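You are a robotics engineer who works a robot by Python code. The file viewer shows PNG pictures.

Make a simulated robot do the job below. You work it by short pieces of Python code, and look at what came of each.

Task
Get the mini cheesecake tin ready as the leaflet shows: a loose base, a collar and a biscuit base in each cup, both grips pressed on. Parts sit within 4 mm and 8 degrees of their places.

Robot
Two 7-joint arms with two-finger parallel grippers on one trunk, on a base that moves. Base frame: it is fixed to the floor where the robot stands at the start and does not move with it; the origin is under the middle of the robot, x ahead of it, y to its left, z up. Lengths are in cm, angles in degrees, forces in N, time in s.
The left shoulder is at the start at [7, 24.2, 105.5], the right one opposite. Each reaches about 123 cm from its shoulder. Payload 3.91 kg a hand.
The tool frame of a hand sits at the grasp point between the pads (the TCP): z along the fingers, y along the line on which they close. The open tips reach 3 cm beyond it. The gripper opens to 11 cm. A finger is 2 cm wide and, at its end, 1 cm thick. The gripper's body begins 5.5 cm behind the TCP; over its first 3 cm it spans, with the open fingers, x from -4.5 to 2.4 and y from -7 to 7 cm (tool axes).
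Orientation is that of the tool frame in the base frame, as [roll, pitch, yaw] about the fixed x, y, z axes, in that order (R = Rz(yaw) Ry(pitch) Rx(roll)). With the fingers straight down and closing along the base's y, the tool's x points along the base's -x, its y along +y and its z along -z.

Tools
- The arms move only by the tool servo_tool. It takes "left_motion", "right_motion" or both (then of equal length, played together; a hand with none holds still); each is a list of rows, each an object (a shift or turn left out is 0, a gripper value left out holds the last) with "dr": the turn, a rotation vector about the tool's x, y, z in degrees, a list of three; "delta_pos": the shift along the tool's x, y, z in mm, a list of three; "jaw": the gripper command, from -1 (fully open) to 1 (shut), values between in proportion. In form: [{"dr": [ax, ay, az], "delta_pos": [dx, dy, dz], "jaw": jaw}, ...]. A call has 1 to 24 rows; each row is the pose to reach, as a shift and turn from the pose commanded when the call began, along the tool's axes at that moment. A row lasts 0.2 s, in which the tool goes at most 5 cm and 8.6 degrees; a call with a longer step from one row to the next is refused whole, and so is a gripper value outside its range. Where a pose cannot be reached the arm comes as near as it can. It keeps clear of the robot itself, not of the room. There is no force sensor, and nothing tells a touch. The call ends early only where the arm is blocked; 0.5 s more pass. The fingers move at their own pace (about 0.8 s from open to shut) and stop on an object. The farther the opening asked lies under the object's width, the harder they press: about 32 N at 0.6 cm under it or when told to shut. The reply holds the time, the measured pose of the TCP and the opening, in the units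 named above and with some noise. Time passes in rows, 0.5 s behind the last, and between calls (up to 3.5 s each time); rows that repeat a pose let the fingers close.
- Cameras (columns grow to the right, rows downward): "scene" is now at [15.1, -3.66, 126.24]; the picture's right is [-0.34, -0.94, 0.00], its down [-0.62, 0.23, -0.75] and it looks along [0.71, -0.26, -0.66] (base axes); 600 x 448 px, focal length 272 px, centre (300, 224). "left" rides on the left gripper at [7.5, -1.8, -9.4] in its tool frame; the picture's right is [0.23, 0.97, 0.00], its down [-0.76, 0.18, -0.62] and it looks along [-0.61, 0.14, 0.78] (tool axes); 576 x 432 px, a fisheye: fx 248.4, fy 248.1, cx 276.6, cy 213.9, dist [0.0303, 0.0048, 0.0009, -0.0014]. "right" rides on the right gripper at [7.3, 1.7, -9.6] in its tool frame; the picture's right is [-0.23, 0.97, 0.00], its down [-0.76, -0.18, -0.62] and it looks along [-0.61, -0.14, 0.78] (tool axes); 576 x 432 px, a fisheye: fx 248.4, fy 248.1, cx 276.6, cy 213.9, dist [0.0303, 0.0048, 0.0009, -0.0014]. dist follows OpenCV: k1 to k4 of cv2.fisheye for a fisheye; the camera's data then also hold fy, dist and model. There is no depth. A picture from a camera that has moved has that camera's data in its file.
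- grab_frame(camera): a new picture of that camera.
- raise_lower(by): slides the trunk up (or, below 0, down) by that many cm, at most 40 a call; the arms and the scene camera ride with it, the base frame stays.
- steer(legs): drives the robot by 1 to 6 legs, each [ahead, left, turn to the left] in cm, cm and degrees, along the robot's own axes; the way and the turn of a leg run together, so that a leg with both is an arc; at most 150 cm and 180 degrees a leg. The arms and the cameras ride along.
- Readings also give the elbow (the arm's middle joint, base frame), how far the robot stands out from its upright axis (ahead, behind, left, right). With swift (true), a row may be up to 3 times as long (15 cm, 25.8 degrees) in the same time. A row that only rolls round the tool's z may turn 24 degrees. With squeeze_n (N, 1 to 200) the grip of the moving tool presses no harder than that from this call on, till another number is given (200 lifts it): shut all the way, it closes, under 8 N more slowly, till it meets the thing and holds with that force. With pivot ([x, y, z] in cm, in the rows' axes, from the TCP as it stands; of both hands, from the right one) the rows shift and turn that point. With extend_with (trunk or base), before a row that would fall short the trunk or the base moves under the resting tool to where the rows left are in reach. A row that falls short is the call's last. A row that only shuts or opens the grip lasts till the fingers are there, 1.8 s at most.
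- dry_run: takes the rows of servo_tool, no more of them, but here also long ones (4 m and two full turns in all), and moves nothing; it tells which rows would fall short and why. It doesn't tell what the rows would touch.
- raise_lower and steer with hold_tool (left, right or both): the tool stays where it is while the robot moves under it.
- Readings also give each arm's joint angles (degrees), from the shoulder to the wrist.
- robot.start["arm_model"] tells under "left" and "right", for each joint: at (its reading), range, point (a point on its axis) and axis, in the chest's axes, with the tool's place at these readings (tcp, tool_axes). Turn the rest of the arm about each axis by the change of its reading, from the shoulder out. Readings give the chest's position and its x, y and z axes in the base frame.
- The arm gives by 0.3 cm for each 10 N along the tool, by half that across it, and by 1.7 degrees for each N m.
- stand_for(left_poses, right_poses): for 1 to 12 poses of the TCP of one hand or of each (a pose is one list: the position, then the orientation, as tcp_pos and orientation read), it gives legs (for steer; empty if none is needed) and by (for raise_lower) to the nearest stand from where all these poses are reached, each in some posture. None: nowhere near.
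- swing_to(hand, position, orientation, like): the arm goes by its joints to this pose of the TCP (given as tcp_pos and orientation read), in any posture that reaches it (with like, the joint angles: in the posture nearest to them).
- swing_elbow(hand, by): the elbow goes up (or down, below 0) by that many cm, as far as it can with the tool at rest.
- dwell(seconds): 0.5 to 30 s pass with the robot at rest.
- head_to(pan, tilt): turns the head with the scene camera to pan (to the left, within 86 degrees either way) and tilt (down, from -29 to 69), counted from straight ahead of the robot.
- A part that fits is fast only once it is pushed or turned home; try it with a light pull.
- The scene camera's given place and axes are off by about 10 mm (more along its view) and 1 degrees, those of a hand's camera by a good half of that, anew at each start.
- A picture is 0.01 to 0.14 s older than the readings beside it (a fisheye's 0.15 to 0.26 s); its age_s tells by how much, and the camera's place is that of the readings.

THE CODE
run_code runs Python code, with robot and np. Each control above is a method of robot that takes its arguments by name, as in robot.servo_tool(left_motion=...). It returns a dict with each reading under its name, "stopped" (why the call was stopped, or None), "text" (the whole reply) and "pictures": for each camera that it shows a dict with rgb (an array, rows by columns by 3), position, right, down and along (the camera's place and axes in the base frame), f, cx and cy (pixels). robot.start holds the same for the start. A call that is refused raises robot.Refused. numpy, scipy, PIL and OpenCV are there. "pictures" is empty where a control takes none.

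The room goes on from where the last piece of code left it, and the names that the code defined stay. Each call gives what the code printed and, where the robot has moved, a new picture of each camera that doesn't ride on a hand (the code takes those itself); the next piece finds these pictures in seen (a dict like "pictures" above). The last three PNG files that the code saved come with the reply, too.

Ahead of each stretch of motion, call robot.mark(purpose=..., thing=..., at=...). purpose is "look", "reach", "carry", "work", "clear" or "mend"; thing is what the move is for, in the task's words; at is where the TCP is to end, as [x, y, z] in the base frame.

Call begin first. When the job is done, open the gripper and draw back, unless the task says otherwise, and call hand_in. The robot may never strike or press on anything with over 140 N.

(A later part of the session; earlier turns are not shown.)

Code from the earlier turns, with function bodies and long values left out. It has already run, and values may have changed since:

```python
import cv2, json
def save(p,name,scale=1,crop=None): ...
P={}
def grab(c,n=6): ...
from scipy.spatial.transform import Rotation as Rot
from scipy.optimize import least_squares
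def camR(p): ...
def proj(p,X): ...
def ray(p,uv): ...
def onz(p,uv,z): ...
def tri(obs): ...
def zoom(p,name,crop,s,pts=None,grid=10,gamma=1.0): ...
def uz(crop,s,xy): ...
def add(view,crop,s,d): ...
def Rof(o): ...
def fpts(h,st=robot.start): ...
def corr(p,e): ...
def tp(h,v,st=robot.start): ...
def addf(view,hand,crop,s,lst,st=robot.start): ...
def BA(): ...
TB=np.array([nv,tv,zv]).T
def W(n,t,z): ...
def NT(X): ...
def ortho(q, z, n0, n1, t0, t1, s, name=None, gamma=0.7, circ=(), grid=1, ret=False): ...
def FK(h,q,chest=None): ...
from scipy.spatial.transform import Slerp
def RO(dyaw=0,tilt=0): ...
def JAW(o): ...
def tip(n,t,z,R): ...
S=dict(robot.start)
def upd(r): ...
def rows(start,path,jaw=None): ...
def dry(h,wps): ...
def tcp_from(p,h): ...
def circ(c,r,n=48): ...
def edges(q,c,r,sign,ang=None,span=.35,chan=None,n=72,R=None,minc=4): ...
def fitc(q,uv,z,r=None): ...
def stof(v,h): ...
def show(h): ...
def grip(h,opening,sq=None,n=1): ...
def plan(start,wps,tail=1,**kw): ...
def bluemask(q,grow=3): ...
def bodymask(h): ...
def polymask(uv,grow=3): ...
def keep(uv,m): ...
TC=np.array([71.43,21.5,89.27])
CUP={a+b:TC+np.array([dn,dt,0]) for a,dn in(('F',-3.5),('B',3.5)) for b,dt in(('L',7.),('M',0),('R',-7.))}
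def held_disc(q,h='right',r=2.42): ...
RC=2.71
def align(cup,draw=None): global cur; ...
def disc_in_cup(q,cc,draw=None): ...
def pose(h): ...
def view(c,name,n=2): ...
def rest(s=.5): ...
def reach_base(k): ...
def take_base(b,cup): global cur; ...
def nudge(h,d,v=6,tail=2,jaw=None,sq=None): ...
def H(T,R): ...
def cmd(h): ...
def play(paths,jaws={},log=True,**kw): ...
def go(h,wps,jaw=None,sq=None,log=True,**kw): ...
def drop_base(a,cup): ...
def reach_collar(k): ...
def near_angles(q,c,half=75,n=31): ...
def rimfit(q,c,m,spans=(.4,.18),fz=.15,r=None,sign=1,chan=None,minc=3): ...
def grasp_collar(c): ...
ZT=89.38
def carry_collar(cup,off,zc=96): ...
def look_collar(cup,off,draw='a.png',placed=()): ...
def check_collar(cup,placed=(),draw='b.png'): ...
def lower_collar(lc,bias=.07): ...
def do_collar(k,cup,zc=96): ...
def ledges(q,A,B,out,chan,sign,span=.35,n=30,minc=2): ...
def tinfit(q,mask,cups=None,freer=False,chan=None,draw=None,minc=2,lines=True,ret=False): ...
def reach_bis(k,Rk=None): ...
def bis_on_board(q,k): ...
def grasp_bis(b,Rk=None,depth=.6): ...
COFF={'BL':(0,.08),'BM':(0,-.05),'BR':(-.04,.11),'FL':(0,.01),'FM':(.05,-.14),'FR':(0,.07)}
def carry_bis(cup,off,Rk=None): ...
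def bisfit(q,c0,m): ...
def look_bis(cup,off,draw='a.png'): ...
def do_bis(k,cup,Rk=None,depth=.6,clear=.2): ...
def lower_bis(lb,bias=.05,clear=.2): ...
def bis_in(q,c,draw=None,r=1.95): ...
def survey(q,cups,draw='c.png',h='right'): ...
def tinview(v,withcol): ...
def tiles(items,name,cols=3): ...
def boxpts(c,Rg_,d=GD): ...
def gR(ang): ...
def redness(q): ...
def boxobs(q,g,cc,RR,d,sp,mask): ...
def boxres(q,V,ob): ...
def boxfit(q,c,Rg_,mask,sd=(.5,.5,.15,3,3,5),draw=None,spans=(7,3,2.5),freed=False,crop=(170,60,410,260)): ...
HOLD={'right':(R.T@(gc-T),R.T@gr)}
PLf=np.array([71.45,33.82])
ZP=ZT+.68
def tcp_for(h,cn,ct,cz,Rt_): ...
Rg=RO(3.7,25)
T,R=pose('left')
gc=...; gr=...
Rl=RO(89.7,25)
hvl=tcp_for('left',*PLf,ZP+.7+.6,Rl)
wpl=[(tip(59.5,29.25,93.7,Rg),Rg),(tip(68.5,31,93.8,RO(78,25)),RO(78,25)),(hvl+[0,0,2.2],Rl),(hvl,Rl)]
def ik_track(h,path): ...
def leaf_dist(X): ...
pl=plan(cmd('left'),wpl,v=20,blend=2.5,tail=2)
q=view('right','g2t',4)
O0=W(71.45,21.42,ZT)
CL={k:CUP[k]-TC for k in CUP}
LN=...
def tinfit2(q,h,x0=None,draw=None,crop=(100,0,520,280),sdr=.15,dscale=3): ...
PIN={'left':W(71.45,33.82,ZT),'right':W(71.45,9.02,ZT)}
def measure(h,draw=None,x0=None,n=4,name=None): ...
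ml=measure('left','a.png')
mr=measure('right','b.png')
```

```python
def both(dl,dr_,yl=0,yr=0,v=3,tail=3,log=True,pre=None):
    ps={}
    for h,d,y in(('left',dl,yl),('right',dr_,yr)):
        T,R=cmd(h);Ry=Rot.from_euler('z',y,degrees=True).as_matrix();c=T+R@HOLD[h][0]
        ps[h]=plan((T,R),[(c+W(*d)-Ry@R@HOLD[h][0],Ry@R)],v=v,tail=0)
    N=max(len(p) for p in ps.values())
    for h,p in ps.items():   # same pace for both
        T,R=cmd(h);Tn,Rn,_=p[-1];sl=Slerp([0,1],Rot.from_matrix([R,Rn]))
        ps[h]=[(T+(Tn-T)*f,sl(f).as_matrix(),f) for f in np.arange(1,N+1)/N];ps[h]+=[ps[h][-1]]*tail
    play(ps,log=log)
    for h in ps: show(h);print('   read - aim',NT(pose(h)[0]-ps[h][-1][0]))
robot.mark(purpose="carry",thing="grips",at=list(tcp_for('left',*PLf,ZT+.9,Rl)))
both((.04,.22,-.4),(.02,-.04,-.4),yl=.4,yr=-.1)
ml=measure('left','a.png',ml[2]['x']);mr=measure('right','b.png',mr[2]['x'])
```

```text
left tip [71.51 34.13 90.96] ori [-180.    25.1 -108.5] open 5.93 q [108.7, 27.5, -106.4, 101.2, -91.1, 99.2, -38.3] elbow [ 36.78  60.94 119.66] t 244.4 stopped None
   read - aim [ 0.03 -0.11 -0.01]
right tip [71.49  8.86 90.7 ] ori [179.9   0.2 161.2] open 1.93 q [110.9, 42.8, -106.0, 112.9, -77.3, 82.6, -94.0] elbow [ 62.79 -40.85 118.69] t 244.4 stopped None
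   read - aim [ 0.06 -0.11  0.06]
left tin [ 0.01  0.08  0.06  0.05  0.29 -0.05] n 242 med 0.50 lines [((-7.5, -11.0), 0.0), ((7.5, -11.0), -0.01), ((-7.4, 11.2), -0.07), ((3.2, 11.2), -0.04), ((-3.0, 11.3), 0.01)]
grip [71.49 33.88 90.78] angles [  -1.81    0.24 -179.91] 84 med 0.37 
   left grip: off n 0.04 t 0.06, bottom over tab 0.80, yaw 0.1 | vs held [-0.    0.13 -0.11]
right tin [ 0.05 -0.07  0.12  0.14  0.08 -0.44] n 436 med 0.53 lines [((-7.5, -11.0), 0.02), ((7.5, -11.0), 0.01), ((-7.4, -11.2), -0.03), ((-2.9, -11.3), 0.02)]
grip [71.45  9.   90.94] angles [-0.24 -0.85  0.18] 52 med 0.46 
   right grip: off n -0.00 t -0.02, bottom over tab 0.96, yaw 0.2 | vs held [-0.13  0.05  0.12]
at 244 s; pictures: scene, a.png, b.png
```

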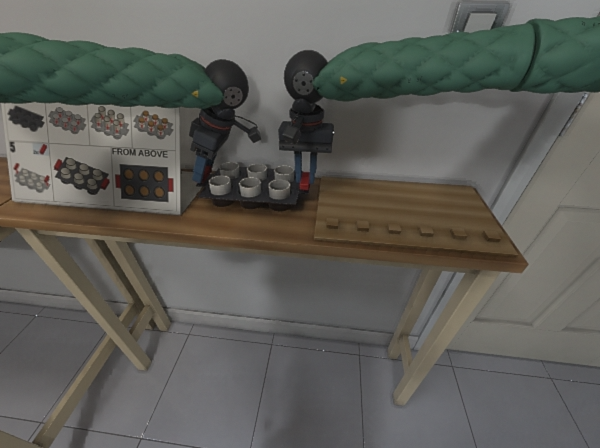

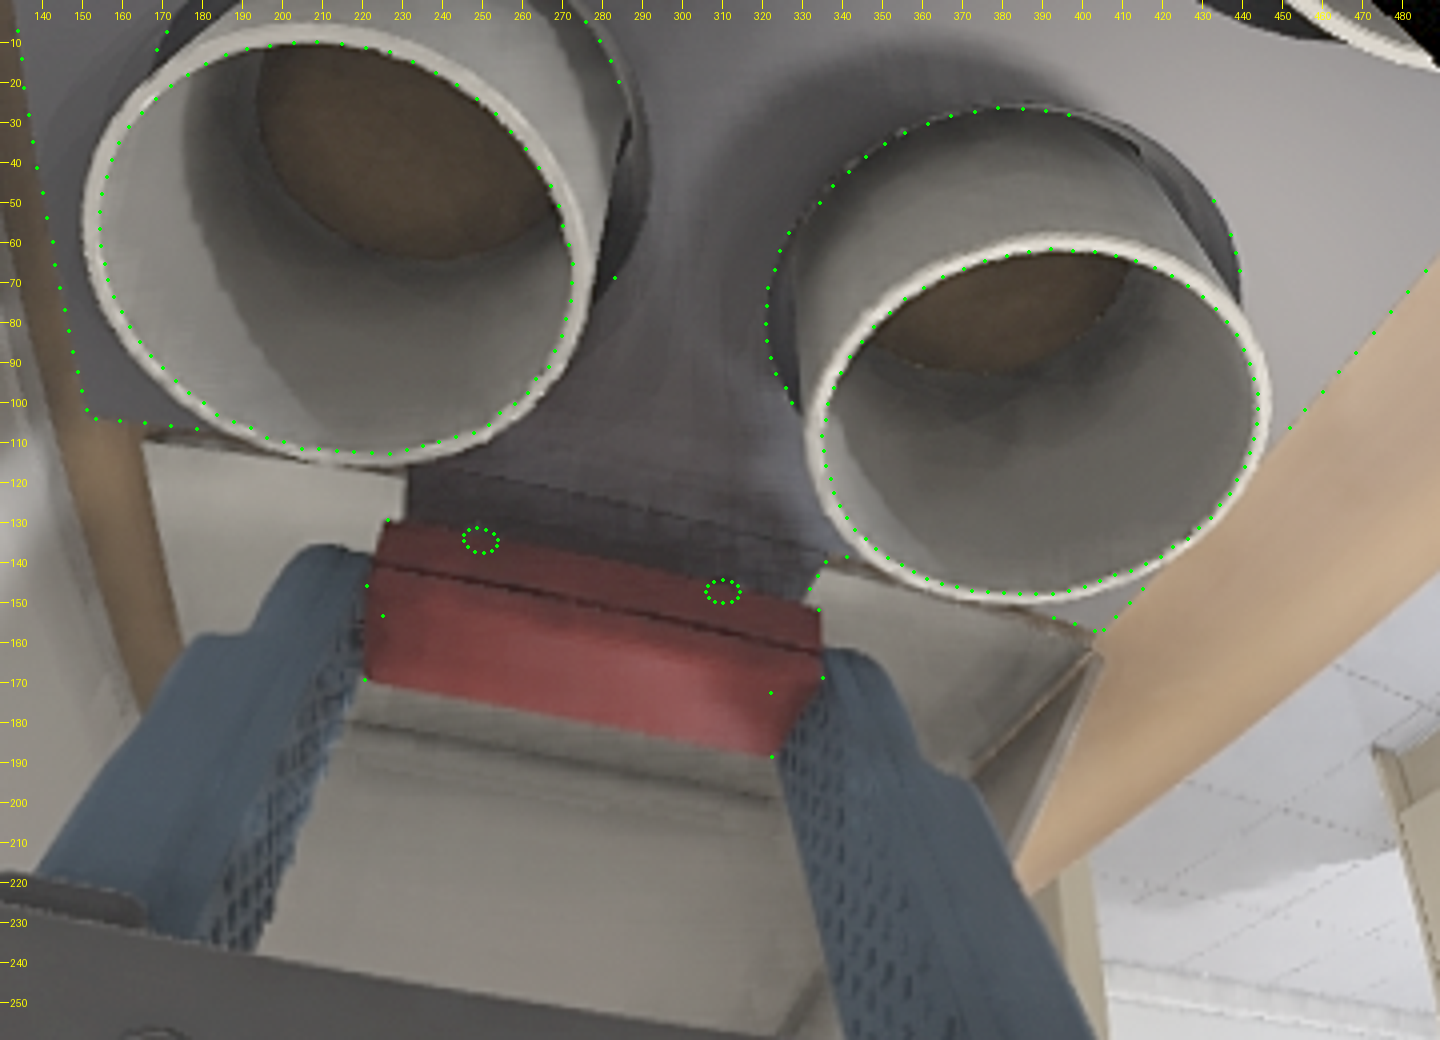

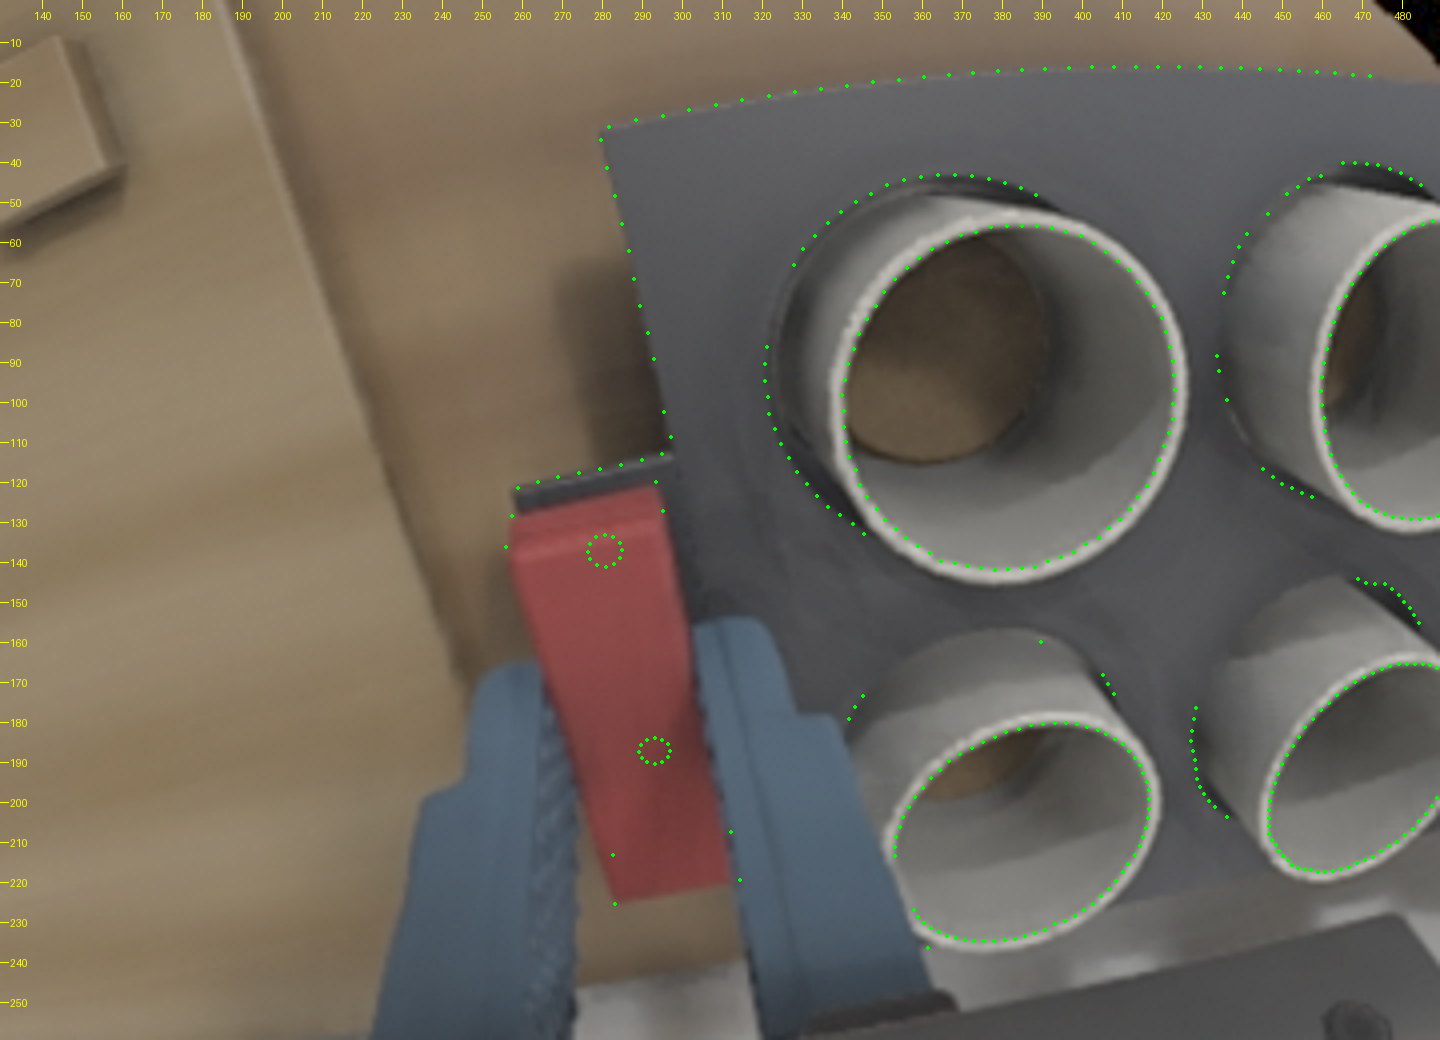

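```python
robot.mark(purpose="work",thing="grips",at=list(tcp_for('left',*PLf,ZT+.6,Rl)))
both((-.04,0,-.7),(-.05,.02,-.75),v=1.5,log=False)
ml=measure('left','a.png',ml[2]['x']);mr=measure('right','b.png',mr[2]['x'])
```

```text
left tip [71.46 34.13 90.33] ori [ 179.9   25.  -108.6] open 5.93 q [108.2, 27.6, -106.6, 101.5, -91.5, 98.9, -38.0] elbow [ 37.24  60.97 119.38] t 246.1 stopped None
   read - aim [ 0.02 -0.07  0.06]
right tip [71.44  9.   89.84] ori [179.9   0.2 161.2] open 1.93 q [110.3, 42.8, -106.1, 113.1, -77.9, 82.2, -93.8] elbow [ 63.23 -40.34 118.64] t 246.1 stopped None
   read - aim [ 0.06  0.02 -0.06]
left tin [ 0.08  0.08  0.15  0.11  0.37 -0.04] n 247 med 0.50 lines [((-7.5, -11.0), 0.01), ((7.5, -11.0), -0.01), ((-7.4, 11.2), -0.08), ((3.2, 11.2), -0.03), ((2.9, 11.3), 0.07)]
grip [71.38 33.89 90.05] angles [ -1.25   0.17 179.91] 80 med 0.35 
   left grip: off n -0.07 t 0.07, bottom over tab 0.07, yaw -0.1 | vs held [-0.    0.14 -0.12]
right tin [ 0.04 -0.03  0.04  0.15  0.14 -0.38] n 412 med 0.50 lines [((-7.5, -11.0), 0.02), ((7.5, -11.0), 0.01), ((-7.4, -11.2), -0.04)]
grip [71.46  9.08 90.1 ] angles [-0.31 -0.8   0.11] 53 med 0.32 
   right grip: off n 0.01 t 0.06, bottom over tab 0.12, yaw 0.1 | vs held [-0.06  0.03  0.06]
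at 246 s; pictures: scene, a.png, b.png
```

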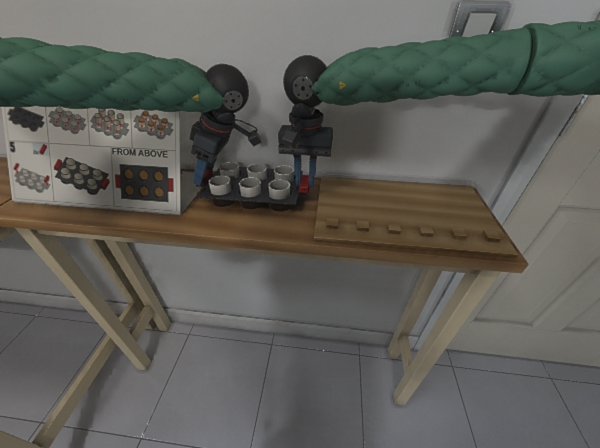

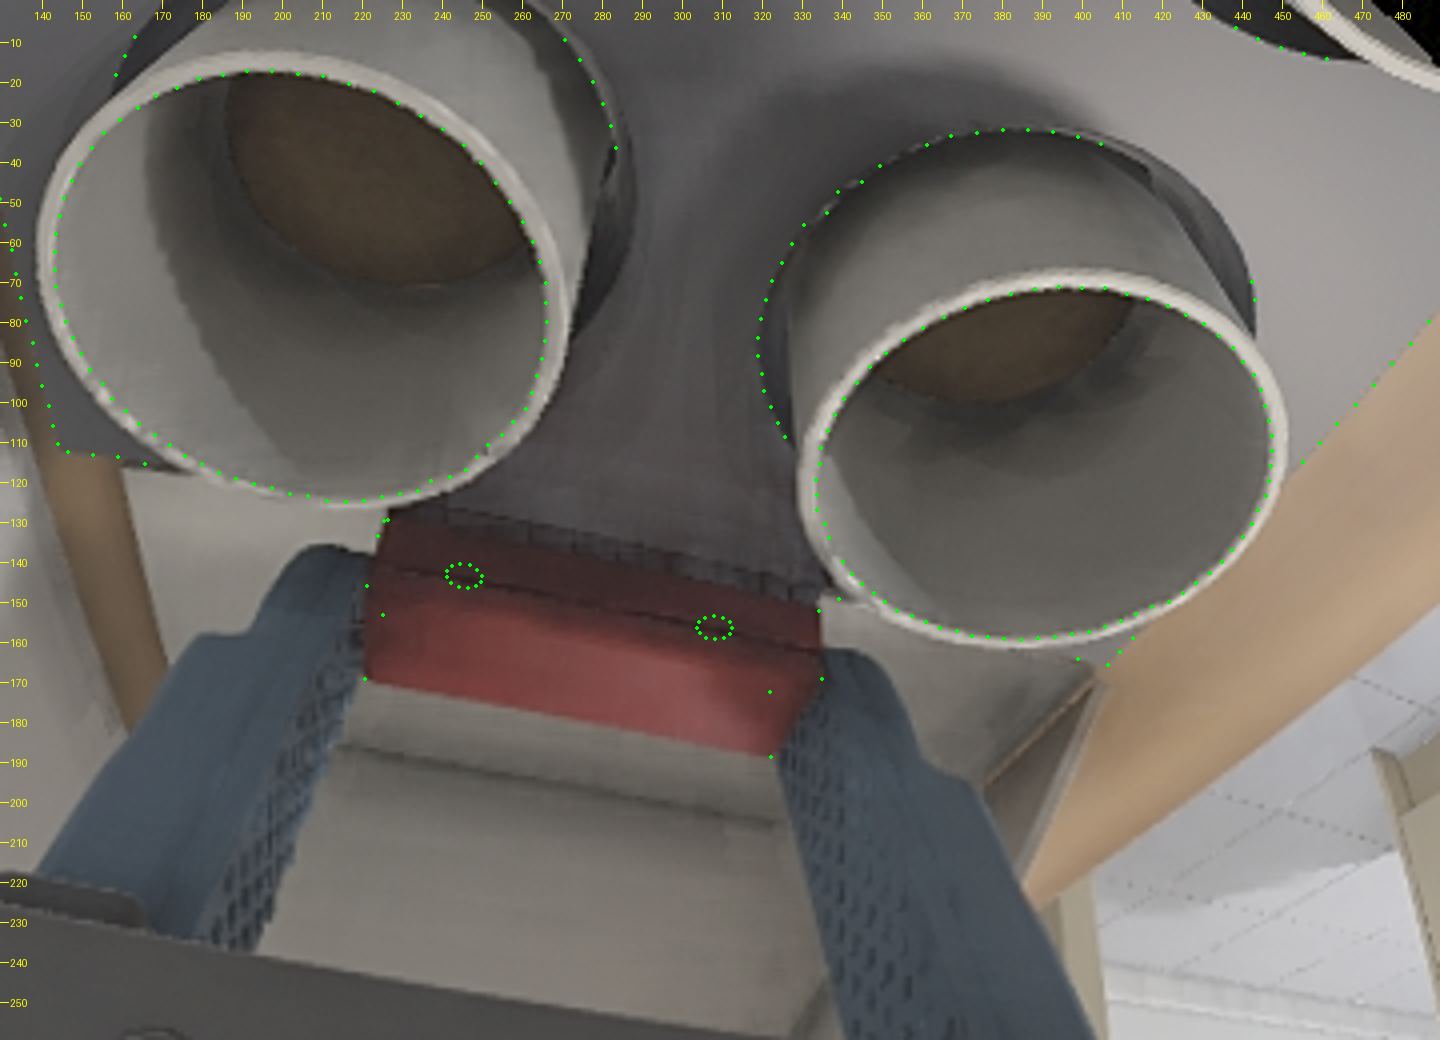

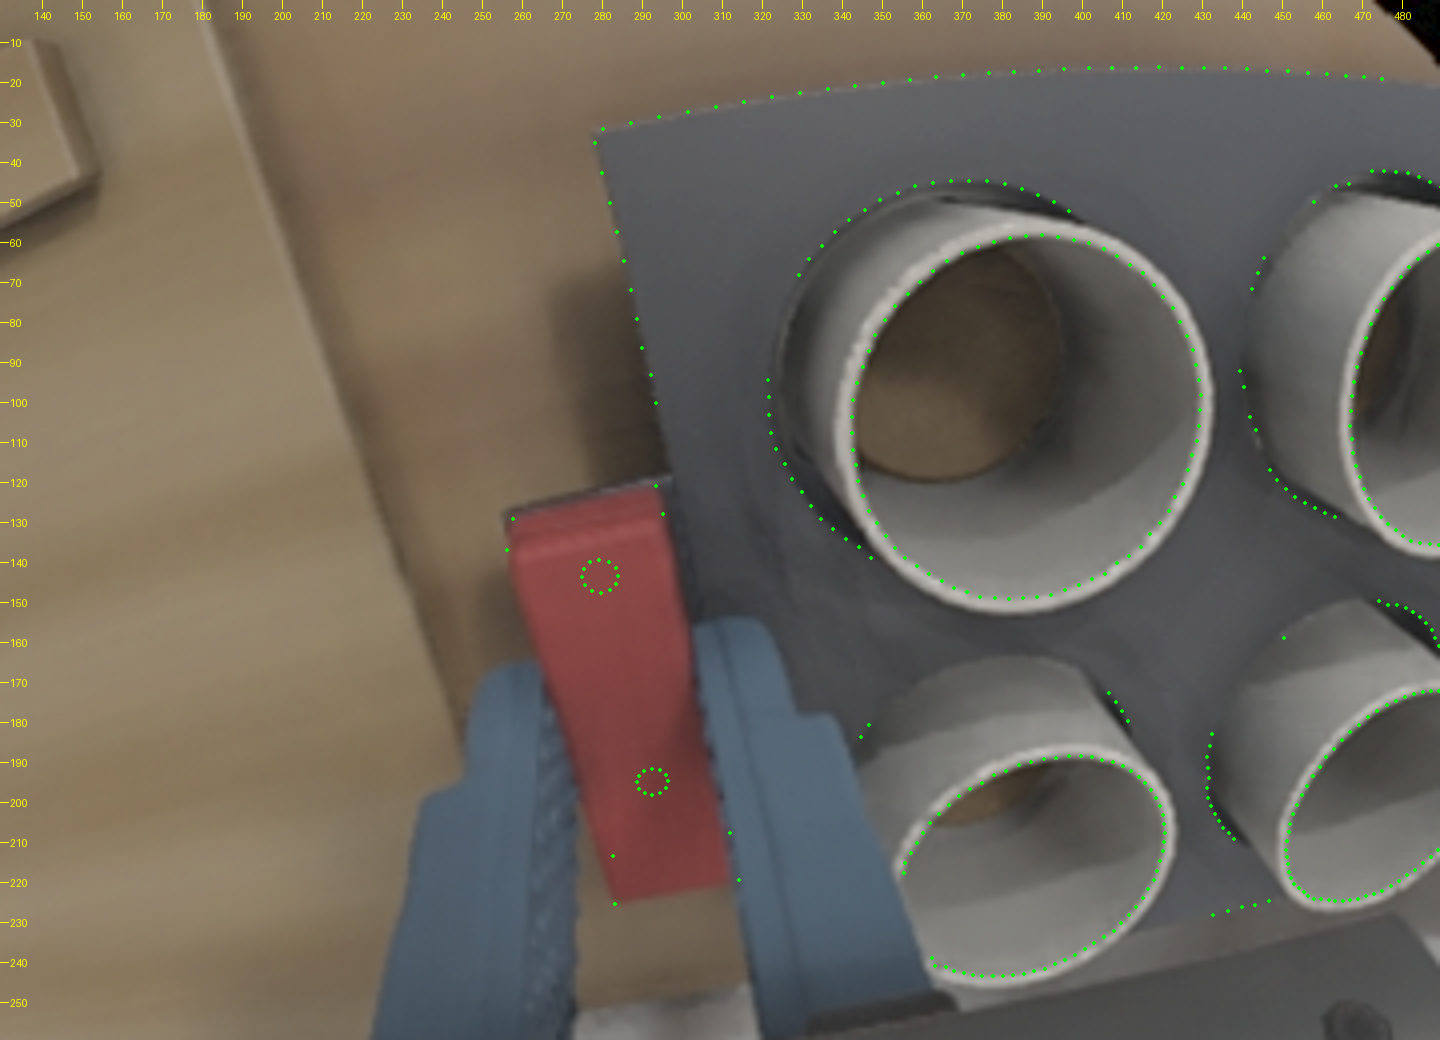

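```python
robot.mark(purpose="work",thing="grips",at=list(tcp_for('left',*PLf,ZT+.6,Rl)))
both((0,.1,-.85),(0,0,-.85),v=1.5,log=False)
ml=measure('left','a.png',ml[2]['x']);mr=measure('right','b.png',mr[2]['x'])
```

```text
left tip [71.59 34.   90.19] ori [-180.    24.9 -108.6] open 5.93 q [108.5, 27.4, -107.2, 101.2, -91.2, 98.2, -38.3] elbow [ 37.25  60.95 119.52] t 247.6 stopped None
   read - aim [ 0.14 -0.3   0.77]
right tip [71.34  9.04 89.72] ori [179.9   0.2 161.3] open 1.93 q [110.0, 42.6, -106.1, 112.7, -77.9, 82.2, -94.0] elbow [ 62.85 -40.49 118.04] t 247.6 stopped None
   read - aim [-0.05  0.06  0.67]
left tin [ 0.2  -0.02  0.09  0.14  0.38 -0.02] n 242 med 0.49 lines [((-7.5, -11.0), 0.01), ((7.5, -11.0), -0.01), ((3.2, 11.2), -0.03)]
grip [71.41 33.86 89.96] angles [  -0.96    0.29 -179.97] 78 med 0.35 
   left grip: off n -0.04 t 0.04, bottom over tab -0.02, yaw 0.0 | vs held [ 0.    0.14 -0.12]
right tin [-0.04 -0.03  0.02  0.1   0.11 -0.31] n 407 med 0.50 lines [((-7.5, -11.0), 0.02), ((7.5, -11.0), 0.02), ((-7.4, -11.2), -0.03)]
grip [71.39  9.13 90.03] angles [-0.16 -0.89  0.14] 53 med 0.50 
   right grip: off n -0.06 t 0.11, bottom over tab 0.05, yaw 0.1 | vs held [-0.1   0.04  0.09]
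at 248 s; pictures: scene, a.png, b.png
```

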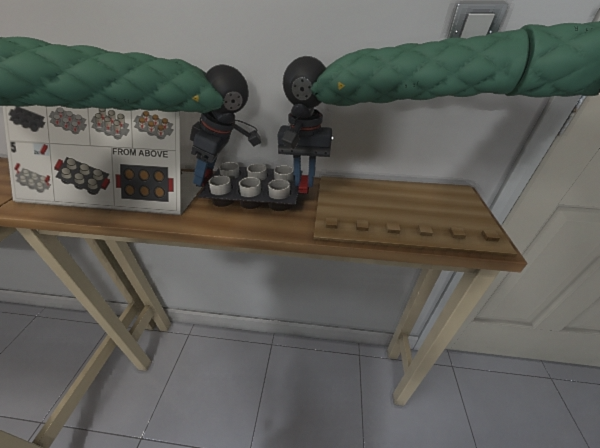

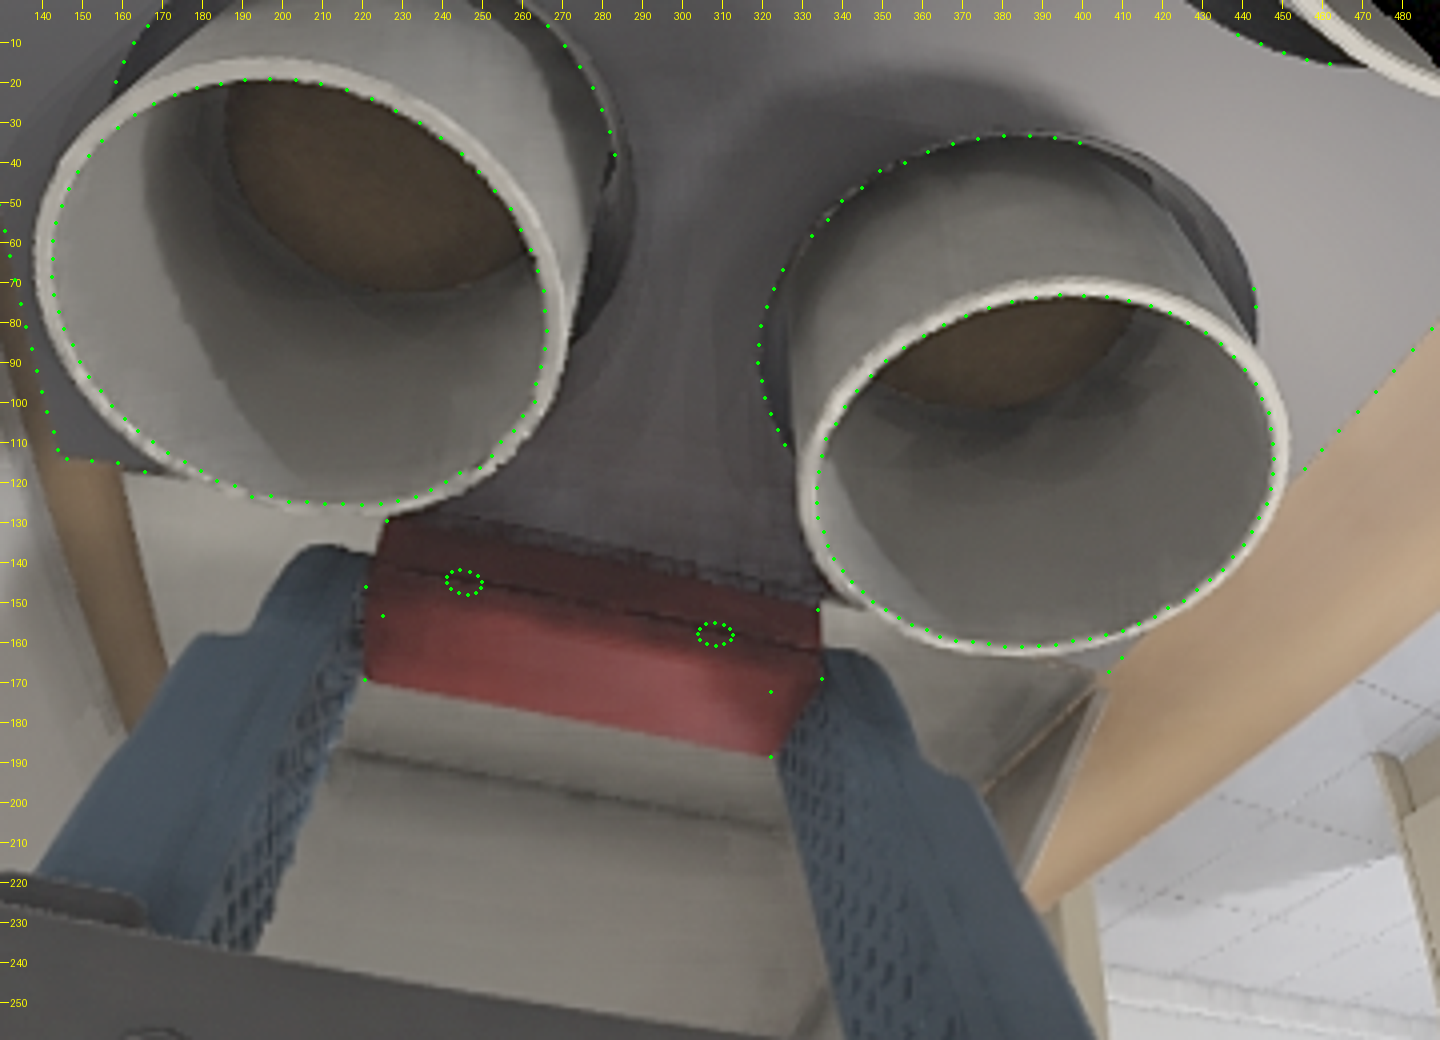

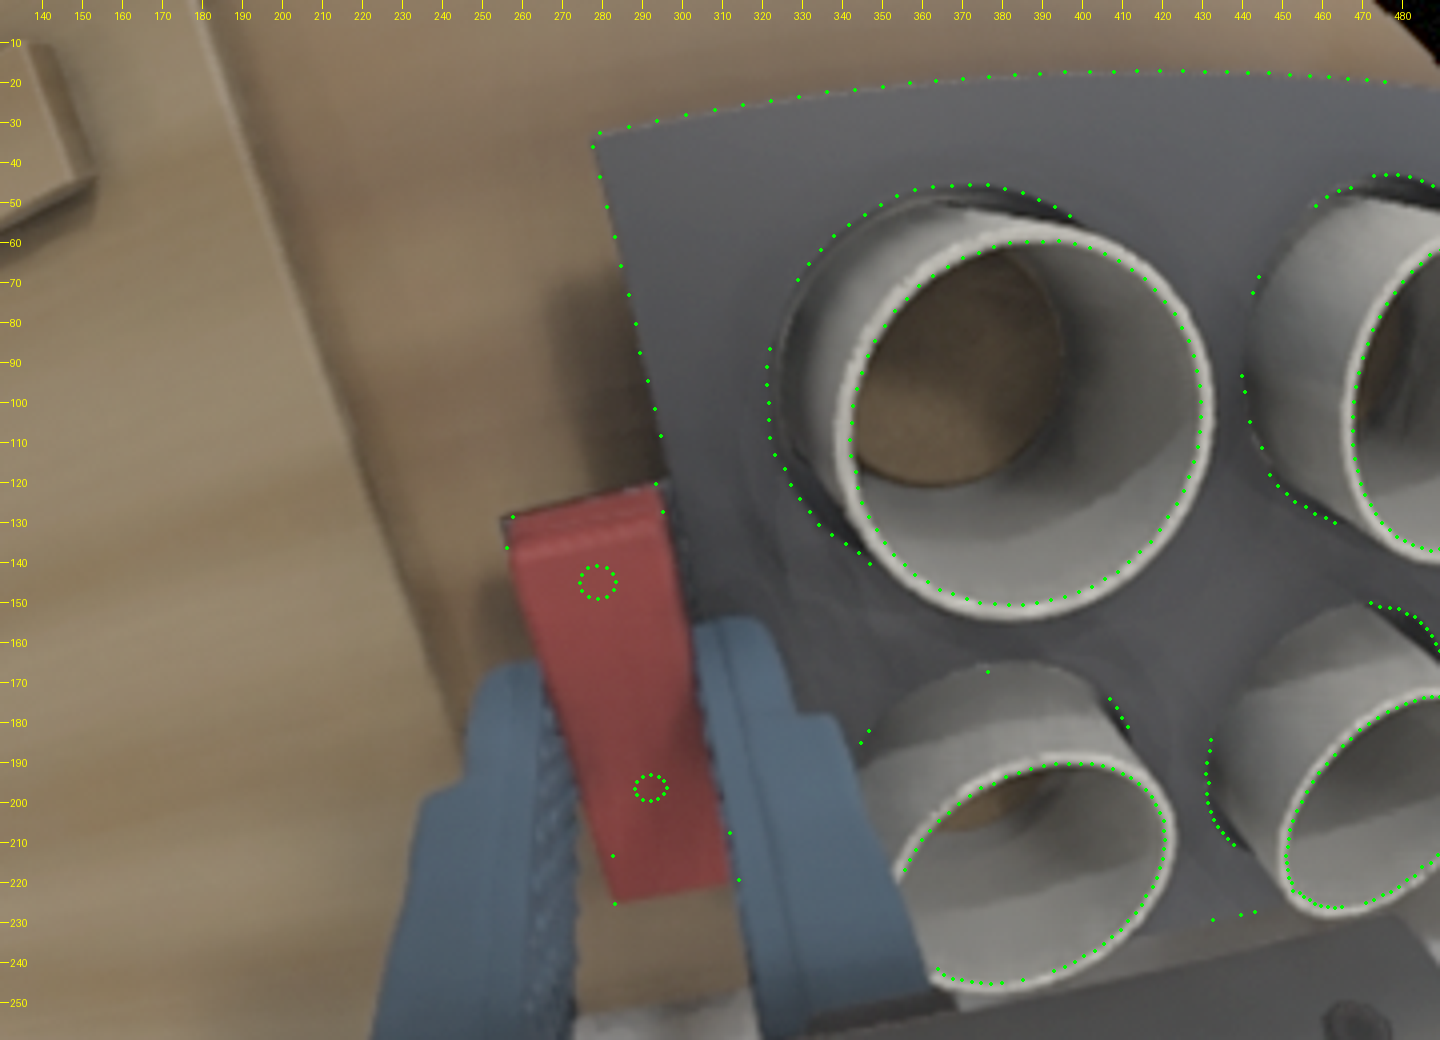

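```python
robot.mark(purpose="work",thing="grips",at=list(tcp_for('left',*PLf,ZT+.95,Rl)))
both((0,-.1,1.2),(0,0,1.12),v=1.5,log=False)
ml=measure('left','a.png',ml[2]['x']+[0,0,.15,0,0,0]);mr=measure('right','b.png',mr[2]['x']+[0,0,.15,0,0,0])
```

```text
left tip [71.35 34.1  90.49] ori [ 180.    25.  -108.6] open 5.93 q [109.0, 27.6, -106.9, 101.6, -90.9, 98.7, -38.2] elbow [ 36.85  61.02 119.86] t 249.3 stopped None
   read - aim [-0.1  -0.11 -0.13]
right tip [71.47  8.98 90.16] ori [179.6   0.3 161.3] open 1.93 q [110.3, 42.9, -105.7, 113.1, -77.8, 82.4, -93.8] elbow [ 63.16 -40.58 118.46] t 249.3 stopped None
   read - aim [ 0.08 -0.03 -0.01]
left tin [ 0.04  0.03 -0.01  0.1   0.25  0.08] n 240 med 0.50 lines [((-7.5, -11.0), 0.0), ((7.5, -11.0), -0.01), ((-7.4, 11.2), -0.07), ((3.2, 11.2), -0.02)]
grip [71.34 33.88 90.38] angles [ -1.35   0.25 179.86] 84 med 0.42 
   left grip: off n -0.11 t 0.06, bottom over tab 0.40, yaw -0.1 | vs held [-0.    0.12 -0.11]
right tin [ 0.07 -0.02  0.09  0.18  0.02 -0.23] n 421 med 0.50 lines [((-7.5, -11.0), 0.02), ((7.5, -11.0), 0.01), ((-7.4, -11.2), -0.03)]
grip [71.39  9.05 90.42] angles [-0.04 -0.88  0.02] 53 med 0.38 
   right grip: off n -0.06 t 0.03, bottom over tab 0.44, yaw 0.0 | vs held [-0.1   0.04  0.09]
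at 249 s; pictures: scene, a.png, b.png
```

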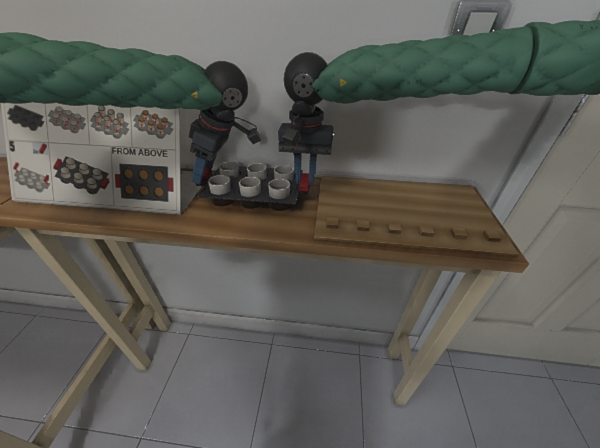

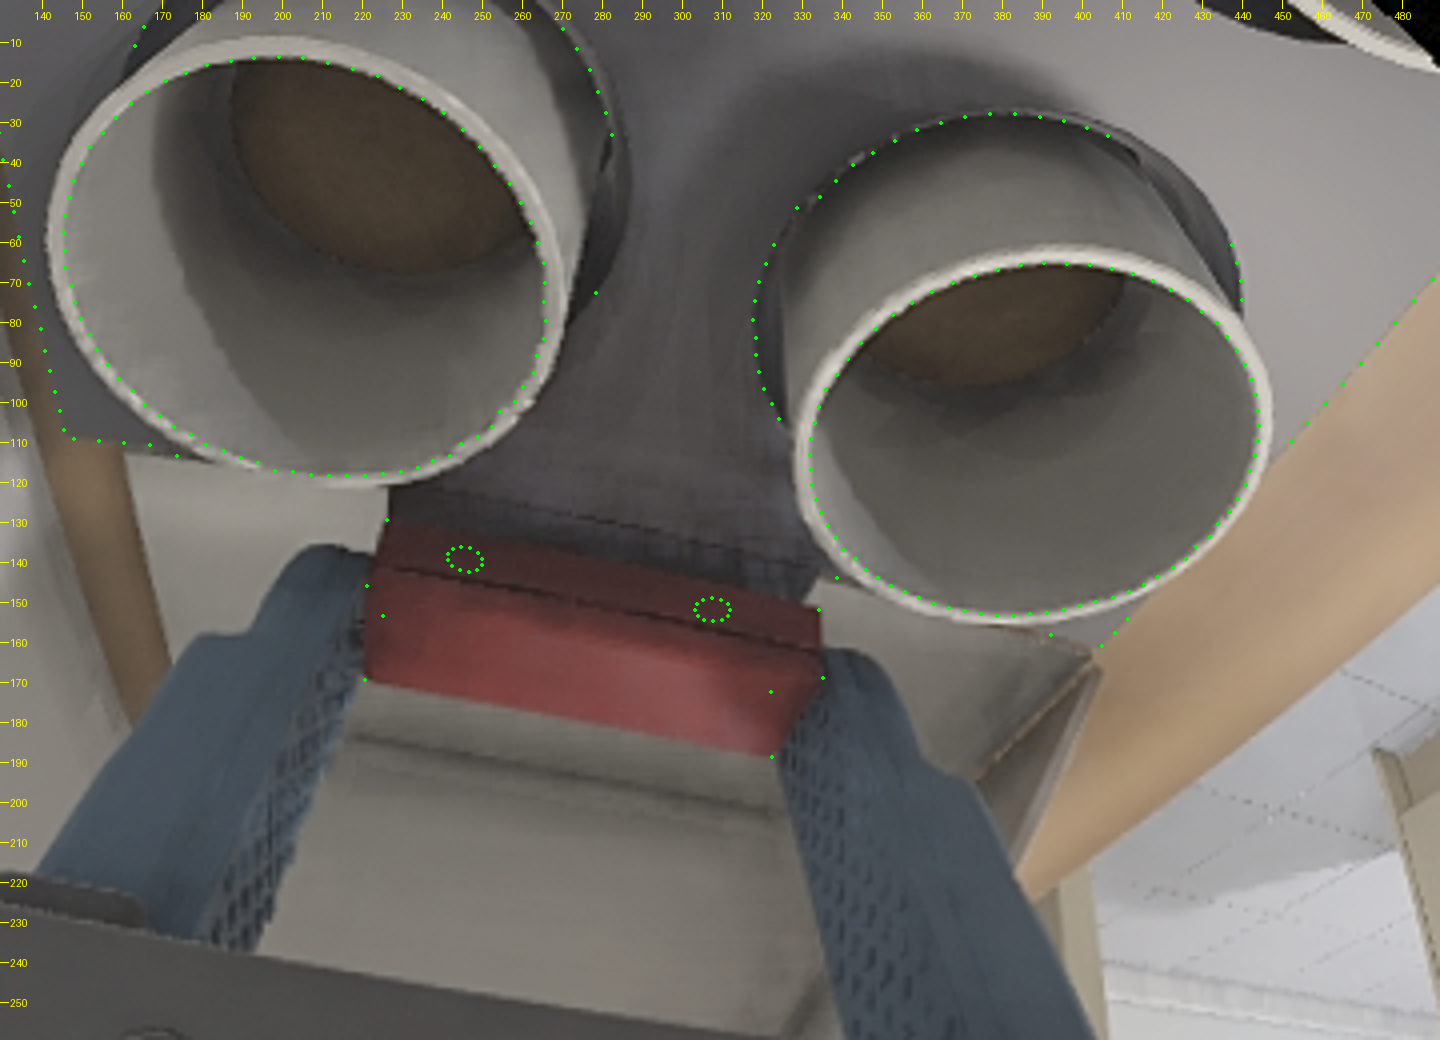

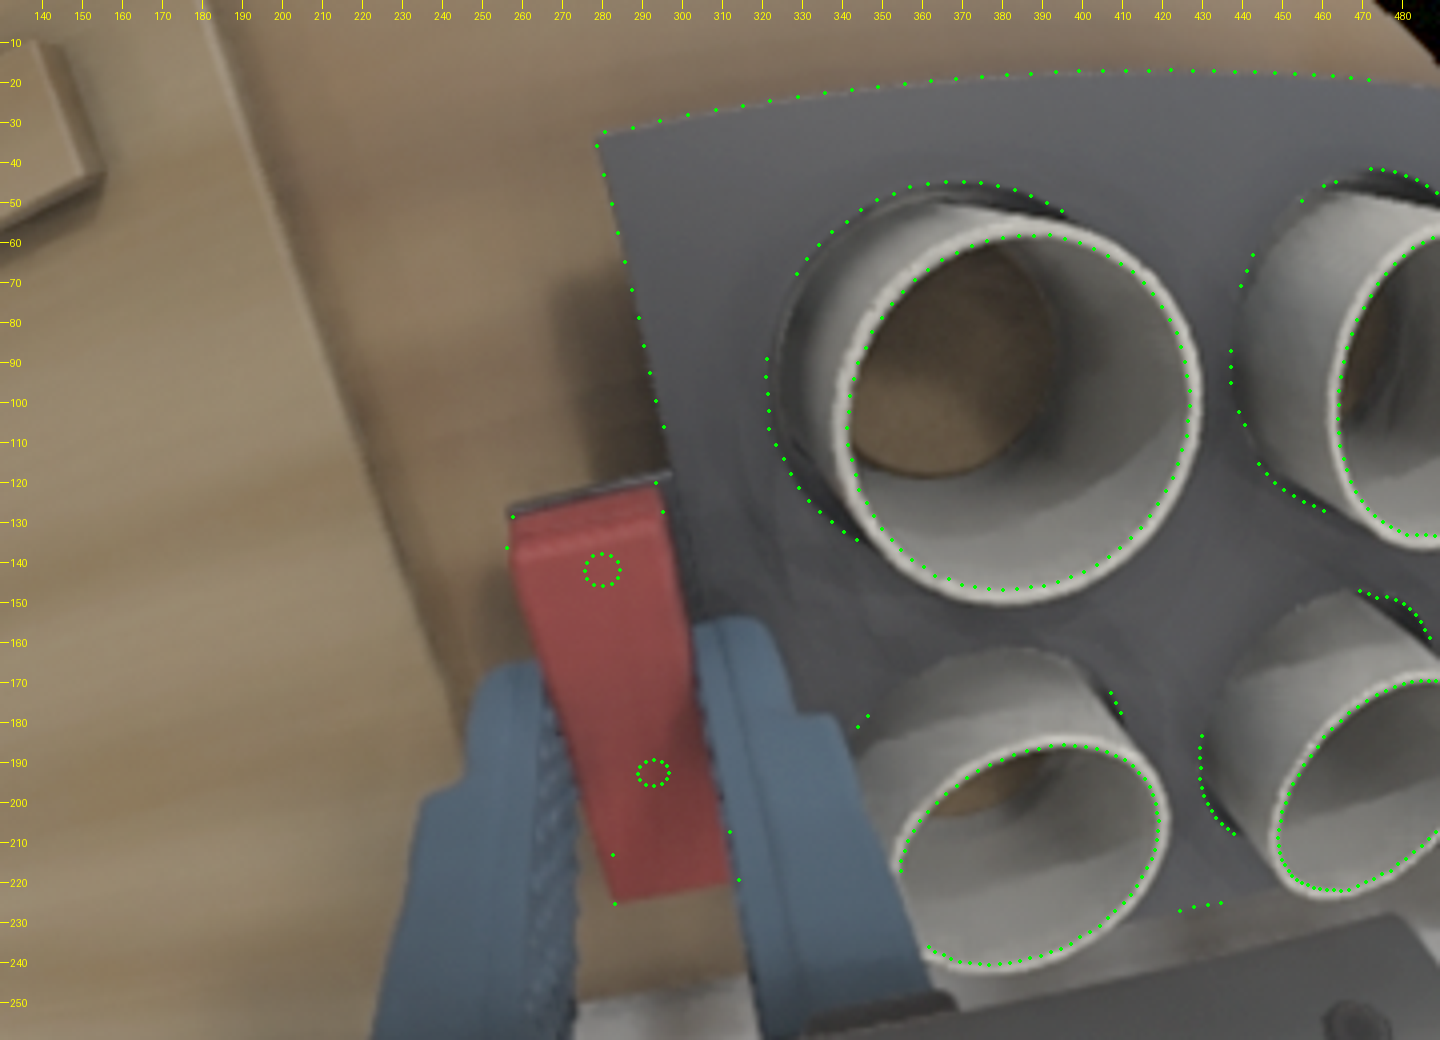

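```python
robot.mark(purpose="work",thing="grips",at=list(tcp_for('left',*PLf,ZT+.6,Rl)))
both((.06,.17,-1.68),(.03,-.02,-1.76),v=1.8,log=False)
ml=measure('left','a.png',ml[2]['x']);mr=measure('right','b.png',mr[2]['x'])
```

```text
left tip [71.37 34.1  90.16] ori [-179.9   25.3 -108.6] open 5.93 q [108.3, 27.2, -107.3, 100.8, -91.5, 98.6, -38.4] elbow [ 37.45  60.52 119.09] t 251.2 stopped None
   read - aim [-0.14 -0.29  1.21]
right tip [71.3   9.08 89.69] ori [179.7   0.5 161.2] open 1.93 q [109.5, 42.7, -105.7, 112.4, -78.4, 82.2, -94.2] elbow [ 63.44 -40.24 117.8 ] t 251.2 stopped None
   read - aim [-0.13  0.1   1.28]
left tin [ 0.01  0.05  0.08  0.06  0.29 -0.02] n 245 med 0.49 lines [((-7.5, -11.0), 0.01), ((7.5, -11.0), -0.01), ((3.2, 11.2), -0.02), ((2.9, 11.3), 0.04)]
grip [71.37 33.89 89.95] angles [ -1.34   0.3  179.84] 75 med 0.28 
   left grip: off n -0.08 t 0.07, bottom over tab -0.03, yaw -0.2 | vs held [ 0.    0.14 -0.11]
right tin [-0.1   0.07  0.01  0.08  0.13 -0.3 ] n 408 med 0.48 lines [((-7.5, -11.0), 0.02), ((7.5, -11.0), 0.01), ((-7.4, -11.2), -0.04)]
grip [71.41  9.06 89.99] angles [ 0.12 -1.08  0.06] 53 med 0.51 
   right grip: off n -0.04 t 0.04, bottom over tab 0.01, yaw 0.1 | vs held [-0.09  0.04  0.08]
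at 251 s; pictures: scene, a.png, b.png
```

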